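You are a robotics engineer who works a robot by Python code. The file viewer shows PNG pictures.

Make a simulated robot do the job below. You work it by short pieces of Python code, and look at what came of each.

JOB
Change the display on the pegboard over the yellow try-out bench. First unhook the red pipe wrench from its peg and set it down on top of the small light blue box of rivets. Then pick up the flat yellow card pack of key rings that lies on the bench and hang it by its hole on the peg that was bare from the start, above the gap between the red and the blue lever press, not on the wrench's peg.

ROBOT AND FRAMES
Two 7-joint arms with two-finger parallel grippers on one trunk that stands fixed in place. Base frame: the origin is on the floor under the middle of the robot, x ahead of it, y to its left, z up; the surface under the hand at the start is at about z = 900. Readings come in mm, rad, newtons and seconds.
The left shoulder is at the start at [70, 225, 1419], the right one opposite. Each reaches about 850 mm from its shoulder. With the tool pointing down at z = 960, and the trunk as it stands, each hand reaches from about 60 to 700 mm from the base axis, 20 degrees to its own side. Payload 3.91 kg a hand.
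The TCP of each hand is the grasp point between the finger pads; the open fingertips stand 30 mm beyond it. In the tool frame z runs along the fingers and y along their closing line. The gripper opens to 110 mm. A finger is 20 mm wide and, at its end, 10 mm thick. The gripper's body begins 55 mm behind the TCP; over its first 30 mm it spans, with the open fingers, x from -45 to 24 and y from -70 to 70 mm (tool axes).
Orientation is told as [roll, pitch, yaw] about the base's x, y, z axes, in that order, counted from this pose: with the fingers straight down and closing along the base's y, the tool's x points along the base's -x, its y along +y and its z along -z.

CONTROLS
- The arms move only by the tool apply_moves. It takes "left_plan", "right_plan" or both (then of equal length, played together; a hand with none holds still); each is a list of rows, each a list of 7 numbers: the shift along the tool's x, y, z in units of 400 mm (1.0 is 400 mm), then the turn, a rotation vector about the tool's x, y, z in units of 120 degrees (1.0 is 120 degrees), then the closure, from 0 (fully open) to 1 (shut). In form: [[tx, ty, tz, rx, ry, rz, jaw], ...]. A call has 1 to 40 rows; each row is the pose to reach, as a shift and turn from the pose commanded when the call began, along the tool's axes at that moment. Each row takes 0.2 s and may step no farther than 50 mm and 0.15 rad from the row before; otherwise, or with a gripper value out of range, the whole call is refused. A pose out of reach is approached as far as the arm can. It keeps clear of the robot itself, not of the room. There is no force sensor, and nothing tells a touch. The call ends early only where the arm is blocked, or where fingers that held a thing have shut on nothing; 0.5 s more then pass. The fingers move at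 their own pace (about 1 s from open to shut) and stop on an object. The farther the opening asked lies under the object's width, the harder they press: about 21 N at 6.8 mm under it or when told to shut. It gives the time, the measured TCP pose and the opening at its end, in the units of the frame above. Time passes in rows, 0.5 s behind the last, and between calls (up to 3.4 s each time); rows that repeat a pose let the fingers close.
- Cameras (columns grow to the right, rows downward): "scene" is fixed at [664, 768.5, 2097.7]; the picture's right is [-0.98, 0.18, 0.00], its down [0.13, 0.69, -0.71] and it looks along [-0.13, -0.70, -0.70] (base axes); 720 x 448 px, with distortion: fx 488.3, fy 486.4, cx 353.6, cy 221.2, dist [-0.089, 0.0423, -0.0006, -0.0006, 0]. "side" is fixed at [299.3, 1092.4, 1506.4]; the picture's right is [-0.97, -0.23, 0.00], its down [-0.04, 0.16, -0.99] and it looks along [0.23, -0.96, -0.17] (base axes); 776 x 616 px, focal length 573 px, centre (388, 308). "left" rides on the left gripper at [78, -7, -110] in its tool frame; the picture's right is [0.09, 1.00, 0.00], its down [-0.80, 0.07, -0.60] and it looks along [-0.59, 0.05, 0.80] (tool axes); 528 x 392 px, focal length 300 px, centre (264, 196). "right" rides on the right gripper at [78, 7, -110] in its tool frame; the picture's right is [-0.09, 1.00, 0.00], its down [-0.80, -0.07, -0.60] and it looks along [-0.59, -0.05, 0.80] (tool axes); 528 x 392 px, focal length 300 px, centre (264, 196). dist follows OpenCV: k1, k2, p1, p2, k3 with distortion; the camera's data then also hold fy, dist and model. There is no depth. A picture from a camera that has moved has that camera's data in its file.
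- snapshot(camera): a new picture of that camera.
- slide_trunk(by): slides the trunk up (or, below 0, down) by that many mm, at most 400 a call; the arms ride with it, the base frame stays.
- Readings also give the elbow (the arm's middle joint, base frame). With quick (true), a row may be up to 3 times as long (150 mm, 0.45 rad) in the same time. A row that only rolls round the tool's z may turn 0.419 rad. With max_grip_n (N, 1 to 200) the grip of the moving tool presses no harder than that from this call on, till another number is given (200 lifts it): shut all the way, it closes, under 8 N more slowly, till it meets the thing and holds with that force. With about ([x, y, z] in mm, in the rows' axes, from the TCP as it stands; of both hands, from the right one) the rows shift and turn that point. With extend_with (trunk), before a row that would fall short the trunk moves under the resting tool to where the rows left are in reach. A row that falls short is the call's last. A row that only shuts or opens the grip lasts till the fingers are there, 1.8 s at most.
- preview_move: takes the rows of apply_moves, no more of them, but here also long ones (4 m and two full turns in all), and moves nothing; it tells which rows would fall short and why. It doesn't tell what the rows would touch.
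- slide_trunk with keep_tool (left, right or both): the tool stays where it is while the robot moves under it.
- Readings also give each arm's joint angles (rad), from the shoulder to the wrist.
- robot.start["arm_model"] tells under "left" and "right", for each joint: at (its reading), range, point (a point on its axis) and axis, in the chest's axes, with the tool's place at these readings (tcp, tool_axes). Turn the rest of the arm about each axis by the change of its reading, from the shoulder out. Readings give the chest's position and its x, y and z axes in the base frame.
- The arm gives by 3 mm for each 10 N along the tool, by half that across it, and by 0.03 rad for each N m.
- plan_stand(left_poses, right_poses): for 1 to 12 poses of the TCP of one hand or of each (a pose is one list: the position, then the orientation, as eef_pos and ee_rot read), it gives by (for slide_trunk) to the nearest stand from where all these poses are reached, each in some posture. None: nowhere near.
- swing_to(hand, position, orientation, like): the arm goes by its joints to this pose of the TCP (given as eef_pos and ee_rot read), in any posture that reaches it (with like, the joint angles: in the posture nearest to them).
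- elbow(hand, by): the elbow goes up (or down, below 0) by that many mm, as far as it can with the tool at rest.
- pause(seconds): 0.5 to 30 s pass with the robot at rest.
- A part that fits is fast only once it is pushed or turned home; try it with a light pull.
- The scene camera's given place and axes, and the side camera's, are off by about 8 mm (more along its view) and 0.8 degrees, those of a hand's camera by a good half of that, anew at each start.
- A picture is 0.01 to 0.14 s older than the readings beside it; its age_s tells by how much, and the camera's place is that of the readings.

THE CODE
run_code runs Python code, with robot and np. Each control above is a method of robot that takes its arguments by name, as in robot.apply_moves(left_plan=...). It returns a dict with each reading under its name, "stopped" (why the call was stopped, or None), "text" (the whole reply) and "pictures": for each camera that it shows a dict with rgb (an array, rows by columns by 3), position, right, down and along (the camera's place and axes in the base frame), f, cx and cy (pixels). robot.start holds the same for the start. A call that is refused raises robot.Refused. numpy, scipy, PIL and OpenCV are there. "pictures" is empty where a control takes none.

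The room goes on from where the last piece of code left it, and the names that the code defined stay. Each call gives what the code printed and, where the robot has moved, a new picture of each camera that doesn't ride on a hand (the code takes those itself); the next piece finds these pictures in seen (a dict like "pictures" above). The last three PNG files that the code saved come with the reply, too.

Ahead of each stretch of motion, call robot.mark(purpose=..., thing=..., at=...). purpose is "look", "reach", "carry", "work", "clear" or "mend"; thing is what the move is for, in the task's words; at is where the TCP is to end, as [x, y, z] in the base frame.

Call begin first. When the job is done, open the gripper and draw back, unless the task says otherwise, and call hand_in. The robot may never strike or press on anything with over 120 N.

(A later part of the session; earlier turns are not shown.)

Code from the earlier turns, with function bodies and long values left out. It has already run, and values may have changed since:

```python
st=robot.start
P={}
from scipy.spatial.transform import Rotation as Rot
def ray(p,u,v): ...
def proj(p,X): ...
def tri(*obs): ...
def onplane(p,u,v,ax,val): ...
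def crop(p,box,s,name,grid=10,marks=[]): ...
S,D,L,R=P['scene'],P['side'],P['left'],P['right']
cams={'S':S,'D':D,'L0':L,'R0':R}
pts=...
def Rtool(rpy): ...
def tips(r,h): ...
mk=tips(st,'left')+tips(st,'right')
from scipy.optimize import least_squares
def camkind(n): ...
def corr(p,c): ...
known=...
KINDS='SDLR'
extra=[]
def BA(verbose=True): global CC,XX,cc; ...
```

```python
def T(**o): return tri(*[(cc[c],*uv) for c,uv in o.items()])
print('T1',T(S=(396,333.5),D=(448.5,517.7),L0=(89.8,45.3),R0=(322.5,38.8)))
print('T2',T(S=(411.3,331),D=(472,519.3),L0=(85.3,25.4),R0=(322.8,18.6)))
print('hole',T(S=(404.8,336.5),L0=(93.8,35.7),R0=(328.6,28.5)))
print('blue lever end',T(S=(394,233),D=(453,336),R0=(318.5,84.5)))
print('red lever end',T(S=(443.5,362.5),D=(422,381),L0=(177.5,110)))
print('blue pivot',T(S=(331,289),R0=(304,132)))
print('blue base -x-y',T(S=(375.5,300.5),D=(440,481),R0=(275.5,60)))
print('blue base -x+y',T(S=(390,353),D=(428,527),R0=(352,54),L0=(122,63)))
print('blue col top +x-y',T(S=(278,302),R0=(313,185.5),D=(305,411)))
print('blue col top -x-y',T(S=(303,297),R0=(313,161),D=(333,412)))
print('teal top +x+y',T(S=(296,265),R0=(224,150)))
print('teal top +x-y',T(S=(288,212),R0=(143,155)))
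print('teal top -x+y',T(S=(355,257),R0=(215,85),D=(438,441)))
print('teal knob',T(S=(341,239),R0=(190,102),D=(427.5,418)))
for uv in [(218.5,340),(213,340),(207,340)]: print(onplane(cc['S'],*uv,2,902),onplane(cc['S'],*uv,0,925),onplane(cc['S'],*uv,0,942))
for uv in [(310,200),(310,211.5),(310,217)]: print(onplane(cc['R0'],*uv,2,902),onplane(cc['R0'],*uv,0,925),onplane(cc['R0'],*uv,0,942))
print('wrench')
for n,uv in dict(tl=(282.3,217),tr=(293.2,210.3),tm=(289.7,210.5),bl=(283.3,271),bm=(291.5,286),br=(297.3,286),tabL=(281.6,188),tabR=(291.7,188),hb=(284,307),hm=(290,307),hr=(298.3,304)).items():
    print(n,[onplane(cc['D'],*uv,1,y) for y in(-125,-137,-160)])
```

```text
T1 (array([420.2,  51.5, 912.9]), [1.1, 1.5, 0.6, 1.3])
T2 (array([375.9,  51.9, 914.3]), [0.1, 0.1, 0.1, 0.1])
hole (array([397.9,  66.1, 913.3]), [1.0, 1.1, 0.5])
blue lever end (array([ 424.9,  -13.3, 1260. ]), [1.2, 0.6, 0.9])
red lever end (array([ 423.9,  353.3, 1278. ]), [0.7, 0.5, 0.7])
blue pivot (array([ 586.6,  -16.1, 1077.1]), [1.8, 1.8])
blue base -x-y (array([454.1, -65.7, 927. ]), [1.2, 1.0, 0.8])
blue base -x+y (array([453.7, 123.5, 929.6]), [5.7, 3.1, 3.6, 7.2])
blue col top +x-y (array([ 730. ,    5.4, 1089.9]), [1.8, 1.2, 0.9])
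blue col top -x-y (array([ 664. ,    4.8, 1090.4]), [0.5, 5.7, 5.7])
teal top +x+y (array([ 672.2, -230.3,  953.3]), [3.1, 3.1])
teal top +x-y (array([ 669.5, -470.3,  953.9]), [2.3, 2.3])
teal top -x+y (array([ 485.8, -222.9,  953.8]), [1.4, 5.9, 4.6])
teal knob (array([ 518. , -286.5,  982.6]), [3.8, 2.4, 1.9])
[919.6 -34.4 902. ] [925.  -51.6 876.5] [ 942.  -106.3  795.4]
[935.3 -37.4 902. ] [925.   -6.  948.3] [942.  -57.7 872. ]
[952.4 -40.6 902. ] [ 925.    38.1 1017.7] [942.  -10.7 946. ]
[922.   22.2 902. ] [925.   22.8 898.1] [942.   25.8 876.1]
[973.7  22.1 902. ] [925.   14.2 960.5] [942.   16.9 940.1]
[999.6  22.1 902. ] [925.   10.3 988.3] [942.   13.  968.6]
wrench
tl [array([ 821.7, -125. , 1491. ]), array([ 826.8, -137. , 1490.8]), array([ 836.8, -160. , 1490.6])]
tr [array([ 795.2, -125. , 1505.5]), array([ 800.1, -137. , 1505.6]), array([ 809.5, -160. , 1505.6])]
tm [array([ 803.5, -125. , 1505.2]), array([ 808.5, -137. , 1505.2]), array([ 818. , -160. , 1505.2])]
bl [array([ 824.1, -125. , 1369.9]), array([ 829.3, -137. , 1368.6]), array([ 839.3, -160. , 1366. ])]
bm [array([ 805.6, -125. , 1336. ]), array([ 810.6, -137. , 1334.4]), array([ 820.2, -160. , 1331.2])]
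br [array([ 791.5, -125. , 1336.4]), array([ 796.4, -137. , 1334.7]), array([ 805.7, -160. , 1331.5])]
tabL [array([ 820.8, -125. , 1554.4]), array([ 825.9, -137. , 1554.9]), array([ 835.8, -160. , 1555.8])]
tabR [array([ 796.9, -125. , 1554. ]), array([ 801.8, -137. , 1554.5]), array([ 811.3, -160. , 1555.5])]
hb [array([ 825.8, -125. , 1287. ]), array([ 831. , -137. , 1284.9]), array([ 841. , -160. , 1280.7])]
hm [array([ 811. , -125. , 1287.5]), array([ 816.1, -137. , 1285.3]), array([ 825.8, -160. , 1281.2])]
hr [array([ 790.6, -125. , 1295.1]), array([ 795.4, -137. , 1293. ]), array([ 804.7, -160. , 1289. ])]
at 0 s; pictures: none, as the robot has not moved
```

```python
from scipy.spatial.transform import Slerp
from scipy.interpolate import CubicSpline, PchipInterpolator
cmd={h:[np.array(st[h+'_eef_pos']),Rtool(st[h+'_ee_rot'])] for h in('left','right')}
def rpy(Rm): return Rot.from_matrix(Rm@np.diag([-1.,1,-1])).as_euler('xyz')
def Rz(d): return Rot.from_euler('z',d,degrees=True).as_matrix()
def Ry(d): return Rot.from_euler('y',d,degrees=True).as_matrix()
def Rx(d): return Rot.from_euler('x',d,degrees=True).as_matrix()
DOWN=np.diag([-1.,1,-1])
def rows(h,poses,base=None):
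    p0,R0=base or cmd[h];out=[];prev=np.zeros(3)
    for p,Rm,j in poses:
        rv=Rot.from_matrix(R0.T@Rm).as_rotvec();n=np.linalg.norm(rv)
        if n>1e-6:
            alt=rv*(n-2*np.pi)/n
            if np.linalg.norm(alt-prev)<np.linalg.norm(rv-prev): rv=alt
        prev=rv
        out.append([float(v) for v in list(R0.T@(np.array(p)-p0)/400)+list(rv/np.radians(120))+[j]])
    return out
def ease(t,a=.25):
    t=np.asarray(t,float);v=1/(1-a)
    return np.where(t<a,v*t*t/(2*a),np.where(t>1-a,1-v*(1-t)**2/(2*a),v*(t-a/2)))
def path(wps,step=35,rstep=.11,a=.25,nmin=3):
    ps=np.array([w[0] for w in wps],float);Rs=Rot.from_matrix([w[1] for w in wps]);js=[w[2] for w in wps]
    seg=[max(np.linalg.norm(ps[i+1]-ps[i])/step,(Rs[i].inv()*Rs[i+1]).magnitude()/rstep,1e-3) for i in range(len(wps)-1)]
    s=np.r_[0,np.cumsum(seg)];n=max(nmin,int(np.ceil(s[-1]/(1-a))))
    u=np.clip(ease(np.arange(1,n+1)/n,a)*s[-1],0,s[-1])
    f=PchipInterpolator(s,ps);sl=Slerp(s,Rs)
    return [(f(x),sl(x).as_matrix(),float(np.interp(x,s,js))) for x in u]
def show(r):
    print({k:v for k,v in r.items() if k not in('pictures','text','chest axes')})
def go(h,poses,**kw):
    global last
    r=robot.apply_moves(**{h+'_plan':rows(h,poses)},**kw);last=r
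    if r['stopped']: cmd[h]=[np.array(r[h+'_eef_pos']),Rtool(r[h+'_ee_rot'])];print(r['text'])
    else: cmd[h]=[np.array(poses[-1][0],float),poses[-1][1]];show(r)
    return r
AM=st['arm_model']
def FK(h,q,chest=np.array([4,.6,1418.3])):
    m=AM[h];Rm=np.eye(3);t=np.zeros(3);J=[]
    for i in range(7):
        p=np.array(m['point'][i]);J.append(Rm@p+t+chest)
        Ri=Rot.from_rotvec(np.array(m['axis'][i])*(q[i]-m['at'][i])).as_matrix()
        t=t+Rm@(p-Ri@p);Rm=Rm@Ri
    return Rm@np.array(m['tcp'])+t+chest,Rm@np.array(m['tool_axes']).T,np.array(J)
def IK(h,p,Rm,q0,chest=np.array([4,.6,1418.3]),w=.5):
    rg=np.array(AM[h]['range']);q0=np.clip(q0,rg[:,0]+1e-3,rg[:,1]-1e-3)
    def f(q):
        a,b,_=FK(h,q,chest);return np.r_[a-p,200*Rot.from_matrix(b.T@Rm).as_rotvec(),w*(q-q0)]
    s=least_squares(f,q0,bounds=(rg[:,0],rg[:,1]));return s.x,np.linalg.norm(s.fun[:6])
Rg=Ry(-45)@DOWN
print(Rg.round(2),rpy(Rg))
G=np.array([797,-149,1405.]);pre=G-200*Rg[:,2]
p1=path([(*cmd['right'],0),(pre,Rg,.35)])
p2=path([(pre,Rg,.35),(G,Rg,.35)])
r=robot.preview_move(right_plan=rows('right',p1+p2));print(len(p1),len(p2),r['text'])
q=np.array(st['right_joint angles'])
for p,Rm,j in (p1+p2)[::2]:
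    q,e=IK('right',p,Rm,q);print(p.round(),q.round(2),round(e,1),FK('right',q)[2][3].round())
for psi in(0,15,30):
    Rp=Rz(psi)@Rg@Rz(180)
    print(psi,robot.plan_stand(right_poses=[[815,-112,1000]+list(rpy(Rp))])['text'])
```

```text
[[-0.71  0.    0.71]
 [ 0.    1.    0.  ]
 [-0.71  0.   -0.71]] [ 0.         -0.78539816  0.        ]
12 8 right hand would fall short: row 4, 5, 6, 7, 8, 9, 10, 11, 12, 13, 14, 15, 16, 17, 18, 19, 20 (row 4: joint 3, 5, 6 at its end (1 is at the shoulder); short by 23.0 mm and 0.07 rad; another posture of the arm reaches the last pose; with extend_with the robot looks for a place from which the rows are in reach)
[ 368. -100. 1616.] [ 2.95  0.33 -2.47  1.41  1.09  2.   -1.44] 0.0 [ 139. -311. 1698.]
[ 411. -108. 1606.] [ 2.88  0.25 -2.57  1.3   1.42  1.99 -1.25] 0.0 [ 161. -290. 1698.]
[ 477. -119. 1590.] [ 2.69  0.2  -2.57  1.04  1.47  2.01 -1.3 ] 31.4 [ 212. -276. 1678.]
[ 542. -130. 1574.] [ 2.47  0.15 -2.57  0.69  1.47  2.01 -1.44] 58.2 [ 268. -258. 1642.]
[ 607. -141. 1558.] [ 2.11  0.01 -2.57  0.04  1.47  2.01 -1.66] 67.1 [ 336. -216. 1558.]
[ 650. -148. 1548.] [ 2.08  0.03 -2.57  0.03  1.47  2.01 -1.7 ] 74.7 [ 339. -224. 1552.]
[ 661. -149. 1541.] [ 2.07  0.04 -2.57  0.03  1.47  2.01 -1.7 ] 79.7 [ 341. -225. 1549.]
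[ 703. -149. 1499.] [ 2.    0.04 -2.57  0.03  1.47  2.01 -1.72] 100.0 [ 350. -227. 1529.]
[ 750. -149. 1452.] [ 1.93  0.05 -2.57  0.03  1.47  2.01 -1.73] 133.0 [ 357. -230. 1508.]
[ 791. -149. 1411.] [ 1.86  0.08 -2.57  0.03  1.47  1.95 -1.78] 167.4 [ 362. -238. 1490.]
0 by: -200.0
15 by: -200.0
30 by: None
at 0 s; pictures: scene, side
```

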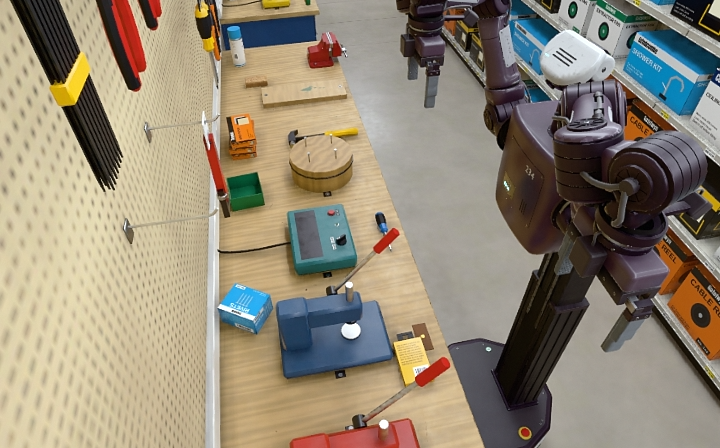

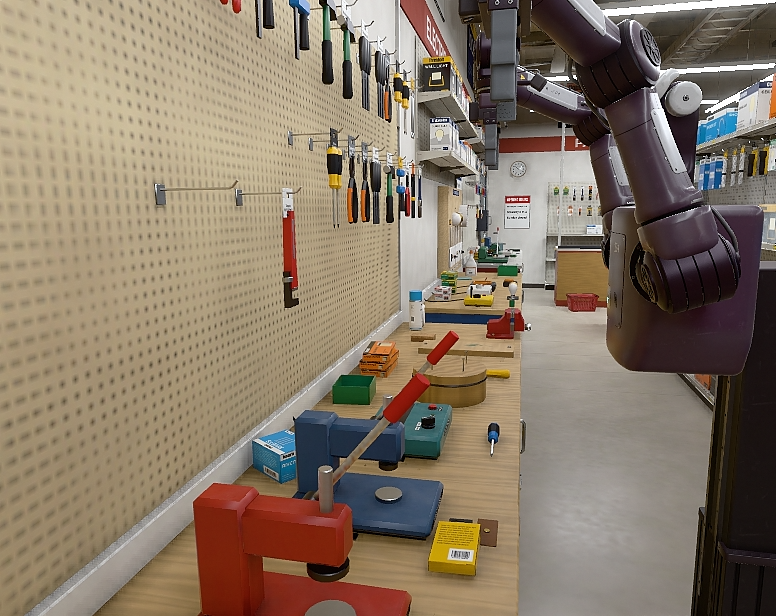

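```python
rng=np.random.default_rng(0)
C0=np.array([4,.6,1418.3])
def sols(h,p,Rm,dz=0,n=40,pr=True):
    rg=np.array(AM[h]['range']);out=[];ch=C0+[0,0,dz]
    for i in range(n):
        q,e=IK(h,np.array(p,float),Rm,rng.uniform(rg[:,0],rg[:,1]),ch,w=.05)
        if e<1: out.append((float(np.min(np.minimum(q-rg[:,0],rg[:,1]-q))),q,FK(h,q,ch)[2]))
    out.sort(key=lambda o:o[1][2])
    if pr:
        for m,q,J in out: print(round(m,2),q.round(2),'elb',J[3].round(),'j5',J[4].round())
    return out
print('zero',[x.round(2) for x in FK('right',np.array([1.57,0,0,0,0,0,0]))])
print('pre');a=sols('right',pre,Rg,n=20)
print('grasp');a=sols('right',G,Rg,n=20)
print('place');a=sols('right',[815,-112,1000],Rz(10)@Rg@Rz(180),-230,n=20)
```

```text
zero [array([ 919.95, -225.41, 1420.35]), array([[ 0.,  0.,  1.],
       [ 0.,  1., -0.],
       [-1.,  0.,  0.]]), array([[  69.9 , -155.3 , 1418.6 ],
       [  69.84, -225.3 , 1418.55],
       [ 159.9 , -225.31, 1418.82],
       [ 369.87, -225.36, 1439.28],
       [ 654.97, -225.36, 1419.85],
       [ 729.95, -225.37, 1419.96],
       [ 784.95, -225.45, 1420.08]])]
pre
0.15 [ 2.69  0.25 -2.42  1.32 -0.89  0.49  2.68] elb [ 212. -286. 1677.] j5 [ 452. -133. 1705.]
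0.27 [ 2.63  0.29 -2.3   1.29 -1.    0.42  2.6 ] elb [ 224. -297. 1666.] j5 [ 454. -133. 1710.]
0.0 [ 2.26  0.41 -1.61  1.13 -1.47 -0.05  2.29] elb [ 289. -326. 1598.] j5 [ 470. -152. 1735.]
0.0 [ 2.26  0.41 -1.61  1.13 -1.47 -0.05  2.29] elb [ 289. -326. 1598.] j5 [ 470. -152. 1735.]
0.0 [ 1.39  0.06 -0.44  1.35  0.76 -2.01 -0.37] elb [ 369. -235. 1385.] j5 [ 499. -124. 1614.]
0.03 [ 1.36  0.03 -0.36  1.38  0.57 -1.98 -0.24] elb [ 367. -227. 1375.] j5 [ 495. -133. 1612.]
grasp
0.42 [ 1.97  0.14 -1.91  0.61 -1.04  0.08  2.13] elb [ 348. -248. 1531.] j5 [ 608. -144. 1590.]
0.37 [ 1.92  0.14 -1.72  0.56 -1.1  -0.06  2.  ] elb [ 352. -249. 1519.] j5 [ 611. -153. 1594.]
0.36 [ 1.64  0.15 -0.76  0.55 -1.11 -0.84  1.46] elb [ 367. -257. 1455.] j5 [ 623. -205. 1570.]
0.43 [ 1.34  0.03 -0.2   0.83 -0.6  -1.34  0.74] elb [ 367. -230. 1371.] j5 [ 612. -198. 1513.]
0.38 [ 1.29 -0.02 -0.15  0.9  -0.31 -1.39  0.44] elb [ 364. -216. 1355.] j5 [ 606. -181. 1502.]
place
0.0 [ 1.86  0.05 -2.57  0.78 -0.38  0.26 -0.54] elb [ 362. -228. 1259.] j5 [ 619. -136. 1174.]
0.04 [ 1.85  0.06 -2.53  0.77 -0.4   0.25 -0.57] elb [ 363. -230. 1257.] j5 [ 619. -136. 1175.]
0.44 [ 1.74  0.14 -2.13  0.7  -0.63  0.11 -0.94] elb [ 367. -249. 1229.] j5 [ 626. -139. 1184.]
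0.57 [ 1.65  0.17 -1.84  0.65 -0.74 -0.03 -1.17] elb [ 368. -256. 1208.] j5 [ 631. -147. 1188.]
0.58 [ 1.58  0.18 -1.63  0.62 -0.79 -0.15 -1.34] elb [ 369. -259. 1192.] j5 [ 635. -155. 1189.]
0.0 [ 1.03 -0.17 -0.01  0.82  0.08 -1.07  3.  ] elb [ 334. -175. 1053.] j5 [ 611. -139. 1114.]
0.0 [ 1.03 -0.17 -0.01  0.82  0.08 -1.07  3.  ] elb [ 334. -175. 1053.] j5 [ 611. -139. 1114.]
0.0 [ 1.03 -0.17 -0.01  0.82  0.08 -1.07  3.  ] elb [ 334. -175. 1053.] j5 [ 611. -139. 1114.]
0.0 [ 1.03 -0.17 -0.01  0.82  0.08 -1.07  3.  ] elb [ 334. -175. 1053.] j5 [ 611. -139. 1114.]
0.17 [ 1.04 -0.23  0.08  0.8   0.25 -1.05  2.78] elb [ 333. -158. 1059.] j5 [ 610. -125. 1118.]
0.0 [ 1.19 -0.4   0.5   0.69  0.65 -0.84  2.17] elb [ 337. -117. 1102.] j5 [ 618. -100. 1148.]
0.0 [ 1.19 -0.4   0.5   0.69  0.65 -0.84  2.17] elb [ 337. -117. 1102.] j5 [ 618. -100. 1148.]
0.0 [ 1.78 -0.4   2.27  0.71  0.62  0.12  0.83] elb [ 348. -122. 1235.] j5 [ 628. -152. 1183.]
0.0 [ 1.86 -0.34  2.57  0.76  0.47  0.22  0.58] elb [ 349. -136. 1254.] j5 [ 624. -155. 1176.]
at 0 s; pictures: none, as the robot has not moved
```

```python
q0=np.array(st['right_joint angles']);q1=np.array([2.63,0.29,-2.3,1.29,-1.,0.42,2.6])
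for t in np.linspace(0,1,9):
    p,Rm,J=FK('right',q0+(q1-q0)*t);print(p.round(),Rm[:,2].round(2),Rm[:,0].round(2))
for yaw in(90,-90):
    print('left grasp',yaw);sols('left',[398,170,935],Rz(yaw)@DOWN,0,n=14)
RH=Ry(-90)@DOWN
print('hang cam below');sols('left',[790,150,1440],RH,0,n=14)
print('hang cam above');a=sols('left',[790,150,1440],RH@Rz(180),0,n=14)
```

```text
[ 357. -101. 1619.] [ 0.    0.01 -1.  ] [-1. -0. -0.]
[ 367.  -58. 1617.] [-0.11  0.21 -0.97] [-0.73  0.65  0.22]
[ 395.  -20. 1618.] [-0.12  0.4  -0.91] [-0.04  0.91  0.41]
[ 439.    6. 1619.] [-0.03  0.55 -0.83] [0.67 0.63 0.39]
[ 494.   14. 1615.] [ 0.13  0.63 -0.77] [ 0.99 -0.02  0.15]
[5.510e+02 1.000e+00 1.604e+03] [ 0.32  0.61 -0.73] [ 0.74 -0.64 -0.2 ]
[ 603.  -33. 1588.] [ 0.51  0.48 -0.71] [ 0.12 -0.86 -0.5 ]
[ 639.  -85. 1568.] [ 0.65  0.27 -0.71] [-0.48 -0.58 -0.66]
[ 656. -148. 1549.] [ 0.71  0.   -0.7 ] [-0.7   0.   -0.71]
left grasp 90
0.0 [ 1.68  0.39 -2.57  1.77 -0.61 -0.06 -1.84] elb [ 352.  328. 1434.] j5 [ 402.  171. 1200.]
0.37 [ 1.18  0.71 -1.82  1.7  -1.1  -0.35 -2.2 ] elb [ 291.  405. 1325.] j5 [ 419.  185. 1196.]
0.32 [-0.03  0.13 -0.45  1.71  1.06 -1.69  0.97] elb [  80.  254. 1120.] j5 [ 336.  128. 1116.]
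0.34 [-0.09  0.1  -0.37  1.75  0.77 -1.66  1.18] elb [  64.  248. 1119.] j5 [ 329.  142. 1118.]
0.35 [-0.11  0.09 -0.34  1.77  0.64 -1.66  1.28] elb [  58.  245. 1119.] j5 [ 326.  148. 1119.]
0.37 [-0.16  0.03 -0.17  1.8   0.01 -1.64  1.73] elb [  42.  230. 1120.] j5 [ 324.  182. 1120.]
0.36 [-0.16  0.   -0.11  1.8  -0.19 -1.64  1.87] elb [  42.  224. 1119.] j5 [ 326.  192. 1120.]
0.36 [-0.16  0.   -0.11  1.8  -0.21 -1.64  1.89] elb [  43.  223. 1119.] j5 [ 327.  193. 1120.]
left grasp -90
0.44 [ 1.28  0.68 -1.96  1.71 -1.03 -0.29  0.99] elb [ 302.  399. 1343.] j5 [ 416.  182. 1197.]
0.16 [ 0.83  0.72 -1.34  1.66 -1.31 -0.55  0.79] elb [ 248.  409. 1262.] j5 [ 426.  198. 1189.]
0.15 [ 0.82  0.72 -1.33  1.66 -1.31 -0.56  0.79] elb [ 247.  409. 1261.] j5 [ 426.  198. 1189.]
0.07 [ 0.68  0.69 -1.13  1.64 -1.4  -0.65  0.73] elb [ 229.  402. 1236.] j5 [ 429.  204. 1185.]
0.0 [ 0.57  0.65 -0.97  1.62 -1.47 -0.74  0.69] elb [ 214.  393. 1216.] j5 [ 430.  209. 1180.]
0.0 [ 0.57  0.65 -0.97  1.62 -1.47 -0.74  0.69] elb [ 214.  393. 1216.] j5 [ 430.  209. 1180.]
0.28 [-0.06 -0.12  0.13  1.7  -1.1  -1.69 -0.61] elb [  72.  192. 1120.] j5 [ 355.  231. 1116.]
hang cam below
0.85 [ 1.72  0.61 -1.71  1.38 -0.1  -0.75  1.75] elb [ 324.  381. 1455.] j5 [ 545.  200. 1449.]
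0.94 [ 1.66  0.62 -1.63  1.38 -0.08 -0.75  1.67] elb [ 325.  383. 1441.] j5 [ 545.  201. 1445.]
0.57 [ 0.91  0.17 -0.43  1.38  0.18 -0.71  0.33] elb [ 316.  267. 1252.] j5 [ 543.  166. 1394.]
0.4 [ 0.86 -0.   -0.24  1.38  0.2  -0.67  0.06] elb [ 310.  220. 1239.] j5 [ 541.  153. 1393.]
0.32 [ 0.85 -0.09 -0.16  1.37  0.21 -0.66 -0.07] elb [ 307.  196. 1237.] j5 [ 541.  147. 1394.]
hang cam above
0.99 [ 1.62  0.62 -1.58  1.38 -0.07 -0.76 -1.52] elb [ 325.  383. 1433.] j5 [ 545.  202. 1443.]
0.97 [ 1.32  0.57 -1.15  1.38  0.02 -0.76 -1.93] elb [ 326.  371. 1362.] j5 [ 546.  199. 1422.]
0.66 [ 1.08  0.42 -0.79  1.38  0.1  -0.75 -2.34] elb [ 324.  335. 1301.] j5 [ 545.  187. 1404.]
0.57 [ 1.04  0.38 -0.72  1.38  0.12 -0.74 -2.43] elb [ 323.  324. 1290.] j5 [ 545.  183. 1402.]
0.0 [ 0.84 -0.13 -0.1   1.37  0.21 -0.64  3.  ] elb [ 305.  182. 1237.] j5 [ 540.  144. 1395.]
0.11 [ 0.85 -0.29  0.06  1.37  0.21 -0.61  2.78] elb [ 299.  140. 1244.] j5 [ 539.  135. 1400.]
0.0 [ 0.87 -0.4   0.19  1.37  0.21 -0.59  2.62] elb [ 295.  111. 1255.] j5 [ 538.  129. 1404.]
0.0 [ 0.87 -0.4   0.19  1.37  0.21 -0.59  2.62] elb [ 295.  111. 1255.] j5 [ 538.  129. 1404.]
0.0 [ 0.87 -0.4   0.19  1.37  0.21 -0.59  2.62] elb [ 295.  111. 1255.] j5 [ 538.  129. 1404.]
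0.0 [ 0.87 -0.4   0.19  1.37  0.21 -0.59  2.62] elb [ 295.  111. 1255.] j5 [ 538.  129. 1404.]
at 0 s; pictures: none, as the robot has not moved
```

```python
robot.mark(purpose='reach',thing='red pipe wrench',at=[797,-149,1405])
r=robot.swing_to(hand='right',position=[float(v) for v in pre],orientation=[float(v) for v in rpy(Rg)],like=[2.63,0.29,-2.3,1.29,-1.,0.42,2.6]);show(r);last=r
cmd['right']=[pre.copy(),Rg.copy()]
def snap(c,name=None):
    p=robot.snapshot(camera=c)['pictures'][c]
    k={'scene':'S','side':'D','left':'L','right':'R'}[c]
    if name: cams[name]=p;cc[name]=corr(p,CC[k])
    return corr(p,CC[k])
p=snap('right','R1')
crop(p,(0,0,528,392),2,'a.png',50,marks=[proj(p,XX[k]) for k in['tip1','root1','hole1','wbot','wnut','tip0','root0']])
```

```text
{'stopped': None, 'time_s': 5.5, 'left_eef_pos': [320.6, 481.9, 1630.4], 'left_ee_rot': [-0.003, 0.002, 0.0], 'left_gripper_width': 110.1, 'left_joint angles': [2.82, -0.134, 2.072, 1.255, -0.929, 2.009, 1.22], 'left_elbow': [176.4, 200.2, 1699.8], 'right_eef_pos': [655.0, -149.8, 1545.6], 'right_ee_rot': [0.0, -0.783, 0.001], 'right_gripper_width': 110.1, 'right_joint angles': [2.602, 0.333, -2.213, 1.297, -1.08, 0.37, 2.553], 'right_elbow': [229.8, -306.4, 1658.4], 'trunk travel left (down, up)': [-914.0, 26.0], 'chest position': [5.1, 0.9, 1418.0]}
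at 6 s; pictures: scene, side, a.png
```

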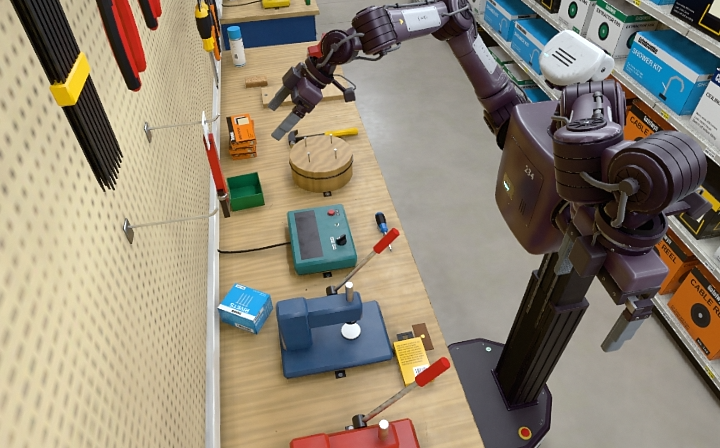

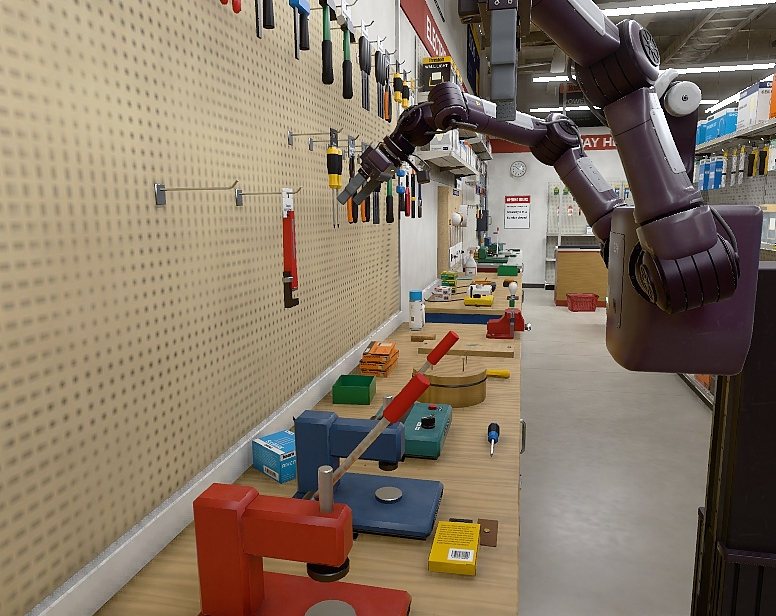

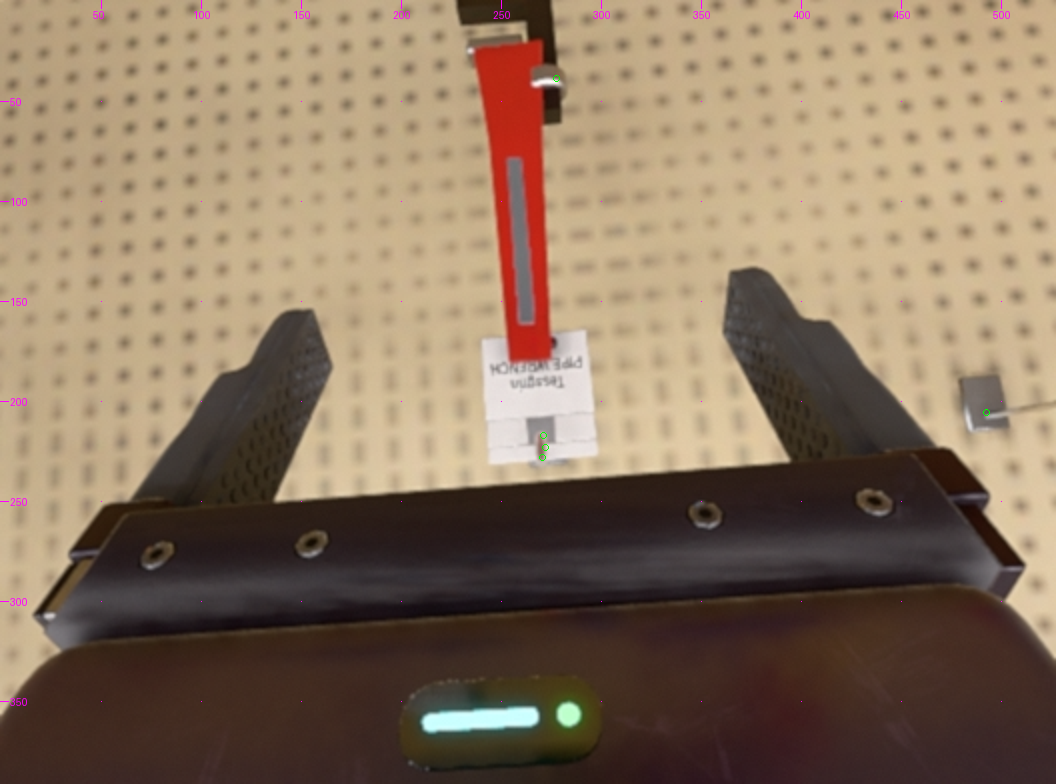

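```python
p=cc['R1']
crop(p,(230,160,310,240),12,'a.png',10)
crop(p,(215,0,305,100),10,'b.png',10)
crop(p,(465,175,528,225),14,'c.png',10)
```

```text
at 6 s; pictures: a.png, b.png, c.png
```

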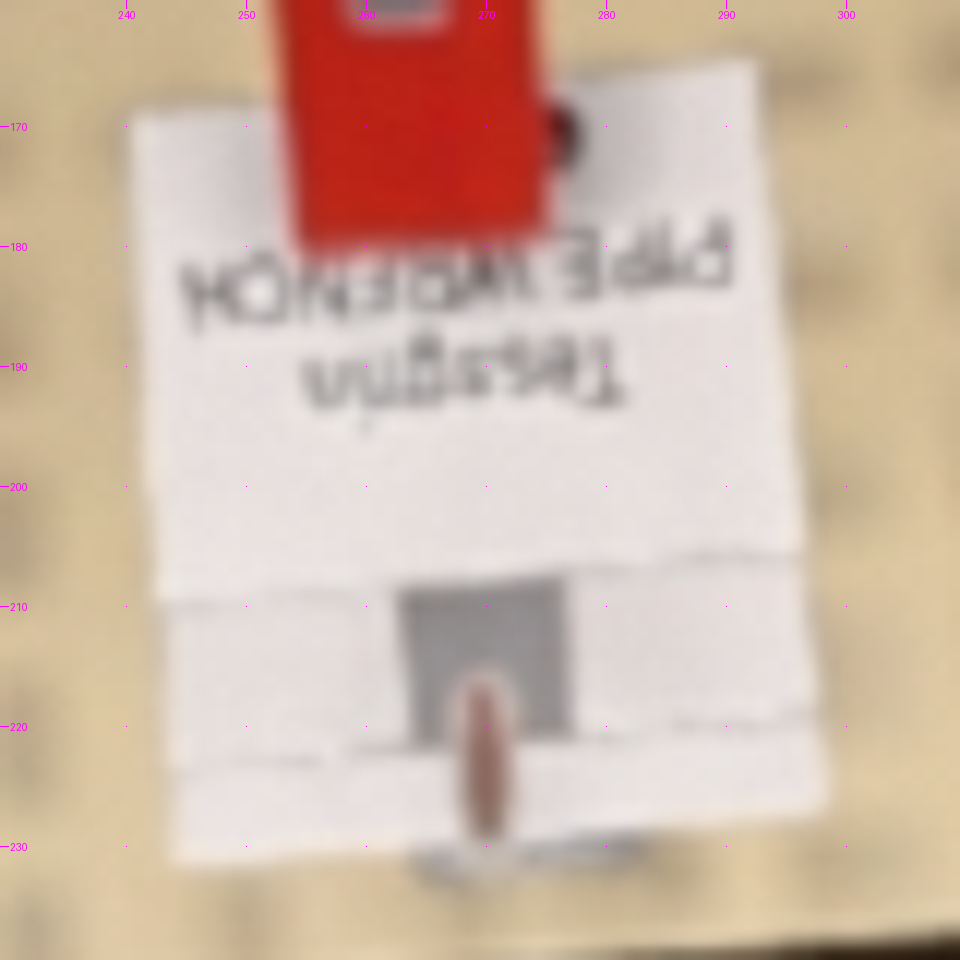

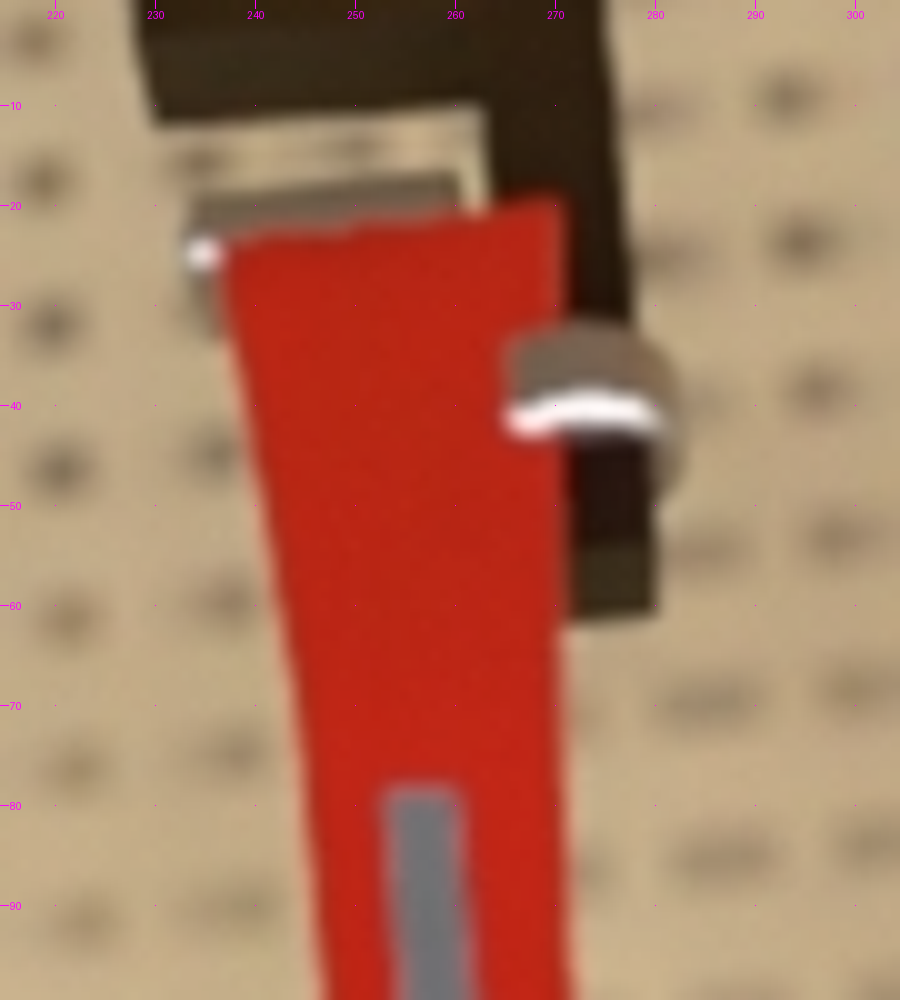

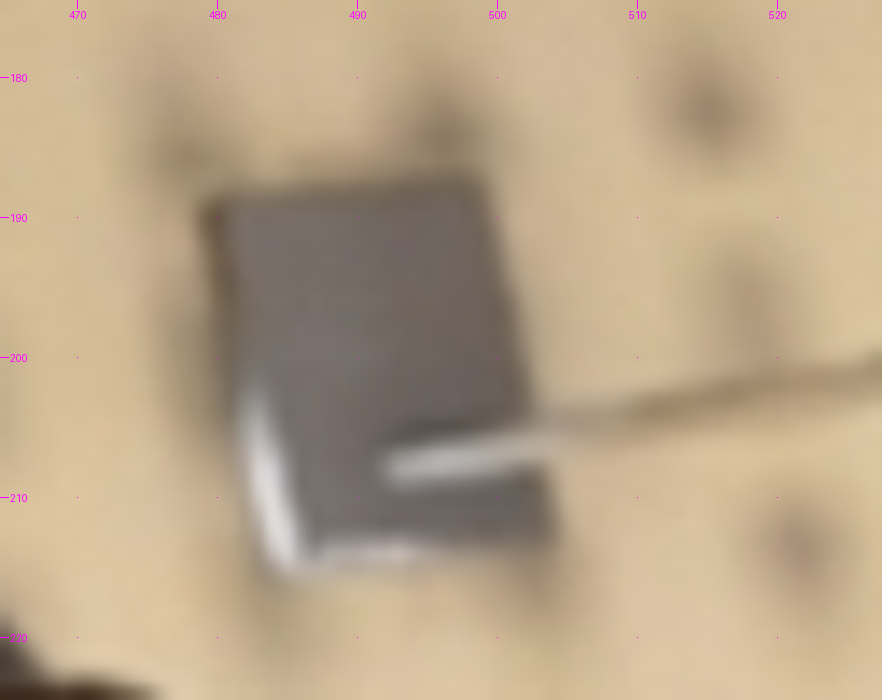

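```python
pts['tip1']['R1']=(270.2,231);pts['bend1']['R1']=(269.6,217.3);pts['root0']['R1']=(492.7,207.3);pts['hole1']['R1']=(270.4,219.5)
pts['wtop+']={'R1':(275,179),'D':(289.7,210.3),'S':(209,137.7)}
pts['wtop-']={'R1':(254.4,180.7),'D':(293.2,210.3),'S':(211.8,132.5)}
pts['wb-']={'R1':(236.3,23.5),'D':(297.3,286.3)}
pts['tab+t']={'R1':(298.5,227.4),'D':(281.8,187.8),'S':(202,122.5)}
pts['tab-t']={'R1':(243.8,231.5),'D':(291.5,187.8),'S':(203,110.3)}
pts['tab+b']={'R1':(292.6,164.3),'D':(282.6,217.2),'S':(208.8,149.7)}
for k in('wbot','wnut'): pts.pop(k)
BA()
p=cc['R1']
for n,uv in dict(l1=(254.4,180.7),r1=(275,179),l2=(247.2,99),r2=(272,99),l3=(245.2,80),r3=(271.2,80),l4=(242.8,62),r4=(270.8,62),l5=(236.5,24),r5=(271,20),shank=(280,53.5)).items(): print(n,onplane(p,*uv,0,808))
for uv in[(262.6,208.5),(276.5,207.5),(277.3,221),(263.8,222)]: print('hole',onplane(p,*uv,0,817))
```

```text
S [ -0.6   0.8 -12.1] [ 0.29 -0.33  1.01]
D [0.7 1.6 6.9] [0.15 0.36 0.62]
L [-0.2 -1.7 -2.6] [-0.02 -0.06 -0.33]
R [ 0.8 -0.7 -7.3] [-0.01  0.35  0.62]
pA [439.2  79.2 920.4] [3.  2.9 3.7] {'S': 0.4, 'D': 0.5, 'L0': 0.3, 'R0': 0.2}
pB [361.7  78.4 922.7] [2.9 2.9 3.6] {'S': 0.4, 'D': 0.2, 'L0': 0.1, 'R0': 0.5}
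pC [361.1 208.4 924.4] [2.9 2.7 3.7] {'D': 0.2, 'L0': 0.7, 'R0': 0.3}
pD [438.7 208.8 920.7] [2.9 2.7 3.7] {'D': 0.2, 'L0': 0.4, 'R0': 0.2}
E1 [ 858.4 -180.8  972.1] [3.7 4.2 4.2] {'S': 0.2, 'R0': 0.7, 'D': 0.3}
E2 [ 912.3 -102.4  969.9] [3.8 3.9 4.2] {'S': 0.4, 'D': 0.1, 'R0': 0.4}
E3 [812.2 -35.1 971.3] [3.5 3.5 4.1] {'S': 0.3, 'D': 0.4, 'R0': 0.9}
E4 [ 759.5 -113.7  972.9] [3.7 3.9 5.2] {'S': 0.4, 'R0': 0.5}
E3b [814.9 -38.  900.7] [3.9 4.6 4.6] {'S': 0.2, 'D': 0.2}
E4b [ 760.2 -117.   905.8] [3.8 4.  5.4] {'S': 0.1, 'R0': 0.1}
riv [349.7  68.9 906.4] [3.  2.9 3.7] {'S': 0.1, 'D': 0.1, 'L0': 0.1, 'R0': 0.1}
bram [ 550.    29.5 1143.3] [2.6 2.6 3.4] {'S': 0.7, 'R0': 0.2, 'L0': 0.6}
banv [549.4  28.6 939.3] [3.1 3.6 3.9] {'S': 0.1, 'D': 0.2, 'L0': 0.2}
rram [ 549.1  398.8 1162.7] [2.3 1.9 2.7] {'S': 0.2, 'D': 0.1, 'L0': 0.6, 'R0': 0.4}
tip0 [ 785.5  150.5 1559.7] [2.  2.2 2.1] {'S': 0.0, 'D': 0.0}
bend0 [ 800.1  150.6 1546.7] [2.3 2.6 2.2] {'S': 0.6, 'D': 0.8}
root0 [ 938.   148.9 1546.9] [2.3 1.9 2.4] {'S': 0.4, 'D': 0.5, 'R1': 0.2}
tip1 [ 784.9 -149.3 1560.4] [2.1 2.4 2.1] {'S': 0.4, 'D': 0.2, 'R1': 0.1}
bend1 [ 799.2 -149.4 1547.2] [2.2 2.4 2.1] {'S': 0.3, 'D': 0.4, 'R1': 0.0}
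root1 [ 937.7 -149.3 1546.9] [2.7 3.9 2.8] {'S': 0.1, 'D': 0.1}
hole1 [ 818.8 -149.3 1547.9] [2.3 2.5 2.1] {'S': 0.4, 'D': 0.4, 'R1': 0.1}
wtop+ [ 813.2 -141.6 1508.2] [3.2 2.4 2.2] {'R1': 0.2, 'D': 1.0, 'S': 1.4}
wtop- [ 810.5 -162.1 1508.5] [2.2 2.5 2.2] {'R1': 0.1, 'D': 0.4, 'S': 0.2}
wb- [ 811.3 -169.4 1332.3] [2.6 2.6 2.7] {'R1': 0.2, 'D': 0.4}
tab+t [ 819.2 -122.2 1558. ] [2.1 2.4 2.1] {'R1': 0.1, 'D': 0.6, 'S': 1.4}
tab-t [ 819.  -177.  1557.9] [2.2 2.6 2.1] {'R1': 0.1, 'D': 0.4, 'S': 0.1}
tab+b [ 819.8 -122.  1492.8] [2.2 2.3 2.2] {'R1': 0.1, 'D': 0.2, 'S': 0.3}
[('S', [0.1, 0.4]), ('S', [0.0, -0.3]), ('S', [0.2, 0.1]), ('S', [0.4, -0.1]), ('D', [-0.1, -0.1]), ('D', [-0.1, 0.4]), ('D', [-0.9, 0.3]), ('D', [0.4, 0.1])]
l1 [ 808.  -161.8 1509.1]
r1 [ 808.  -141.4 1509.2]
l2 [ 808.  -163.1 1422.6]
r2 [ 808.  -137.6 1425.3]
l3 [ 808.  -163.8 1401.4]
r3 [ 808.  -136.8 1404.3]
l4 [ 808.  -165.  1380.8]
r4 [ 808.  -135.6 1384.1]
l5 [ 808.  -168.8 1335.8]
r5 [ 808.  -131.5 1335.5]
shank [ 808.  -125.2 1375.5]
hole [ 817.  -156.3 1536.4]
hole [ 817.  -142.3 1536.5]
hole [ 817.  -142.6 1550.1]
hole [ 817.  -156.1 1550. ]
at 6 s; pictures: none, as the robot has not moved
```

```python
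G=np.array([799.5,-150.2,1407.])
robot.mark(purpose='reach',thing='red pipe wrench',at=G.tolist())
ps=path([(*cmd['right'],0),(G,Rg,.5)],step=35)
print(robot.preview_move(right_plan=rows('right',ps))['text'])
r=go('right',ps)
p=snap('right','R2');crop(p,(0,0,528,392),2,'a.png',50)
p=snap('side');crop(p,(240,160,400,320),6,'b.png',20)
```

```text
every row is in reach
{'stopped': None, 'time_s': 8.4, 'left_eef_pos': [320.2, 482.2, 1630.4], 'left_ee_rot': [-0.003, 0.002, 0.0], 'left_gripper_width': 110.1, 'left_joint angles': [2.822, -0.136, 2.068, 1.255, -0.925, 2.011, 1.22], 'left_elbow': [174.6, 200.4, 1700.0], 'right_eef_pos': [797.9, -151.6, 1406.9], 'right_ee_rot': [-0.003, -0.783, 0.004], 'right_gripper_width': 54.1, 'right_joint angles': [2.087, 0.141, -2.183, 0.738, -0.913, 0.257, 2.34], 'right_elbow': [336.7, -253.0, 1555.5], "right joints allow a turn about the tool's z of": [4.014, -5.585], 'trunk travel left (down, up)': [-914.0, 26.0], 'chest position': [5.5, 0.3, 1417.8]}
at 8 s; pictures: scene, side, a.png, b.png
```

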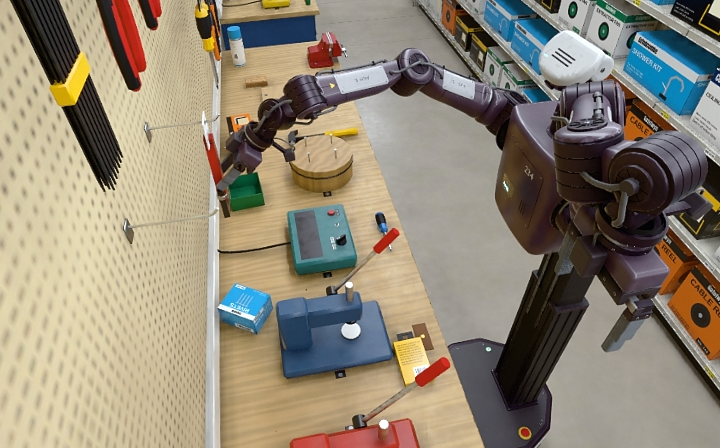

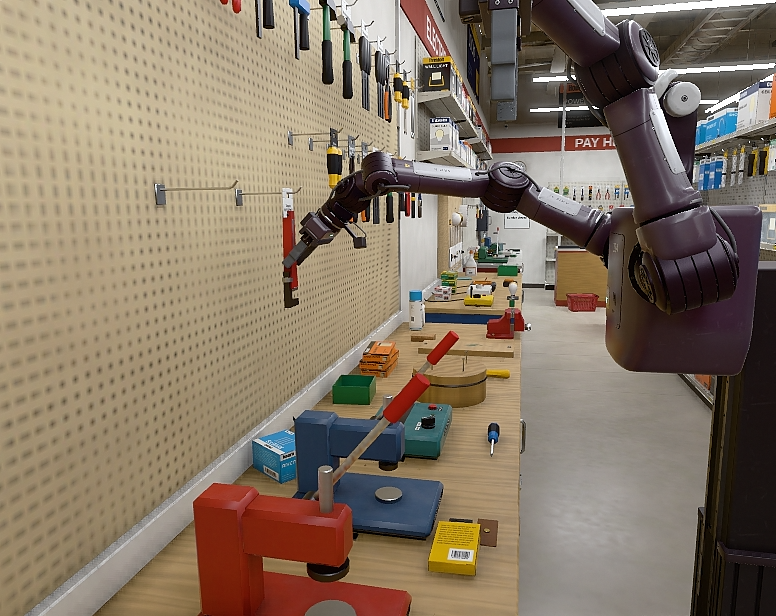

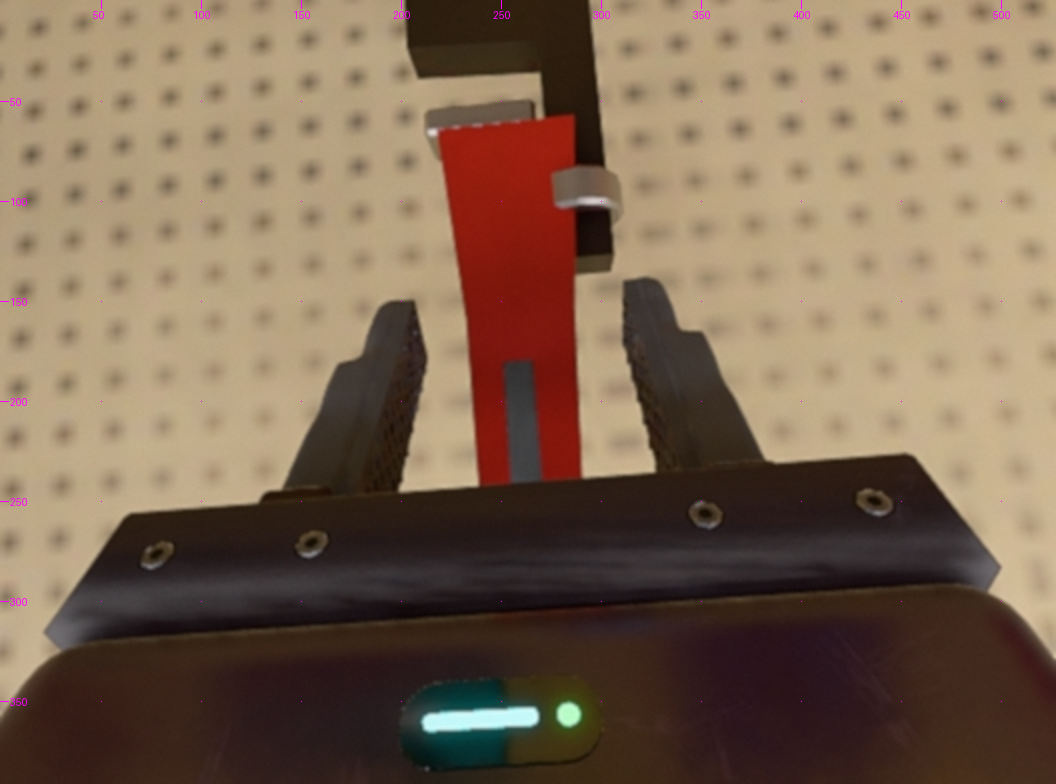

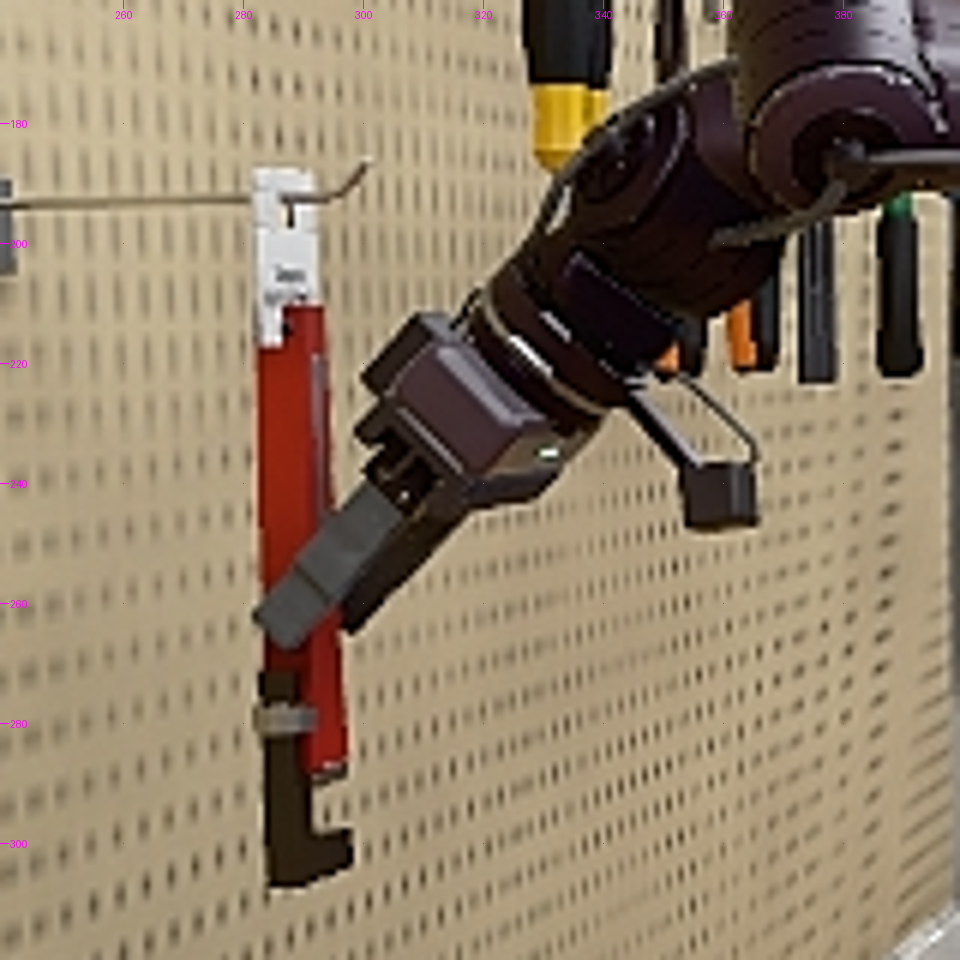

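```python
G=np.array([801.5,-150.0,1406.5])
r=go('right',[(G,Rg,.62),(G,Rg,1)])
p=snap('right','R3');crop(p,(0,0,528,392),2,'a.png',50)
p=snap('side');crop(p,(240,160,400,320),6,'b.png',20)
```

```text
{'stopped': None, 'time_s': 9.6, 'left_eef_pos': [320.4, 482.4, 1630.3], 'left_ee_rot': [-0.003, 0.002, 0.0], 'left_gripper_width': 110.1, 'left_joint angles': [2.822, -0.136, 2.068, 1.255, -0.927, 2.011, 1.22], 'left_elbow': [174.6, 200.4, 1700.0], 'right_eef_pos': [800.9, -150.7, 1407.0], 'right_ee_rot': [0.005, -0.784, 0.0], 'right_gripper_width': 33.3, 'right_joint angles': [2.079, 0.131, -2.185, 0.716, -0.913, 0.265, 2.337], 'right_elbow': [335.7, -249.0, 1552.6], "right joints allow a turn about the tool's z of": [4.014, -5.585], 'trunk travel left (down, up)': [-914.0, 26.0], 'chest position': [5.5, 0.5, 1417.8]}
at 10 s; pictures: scene, side, a.png, b.png
```

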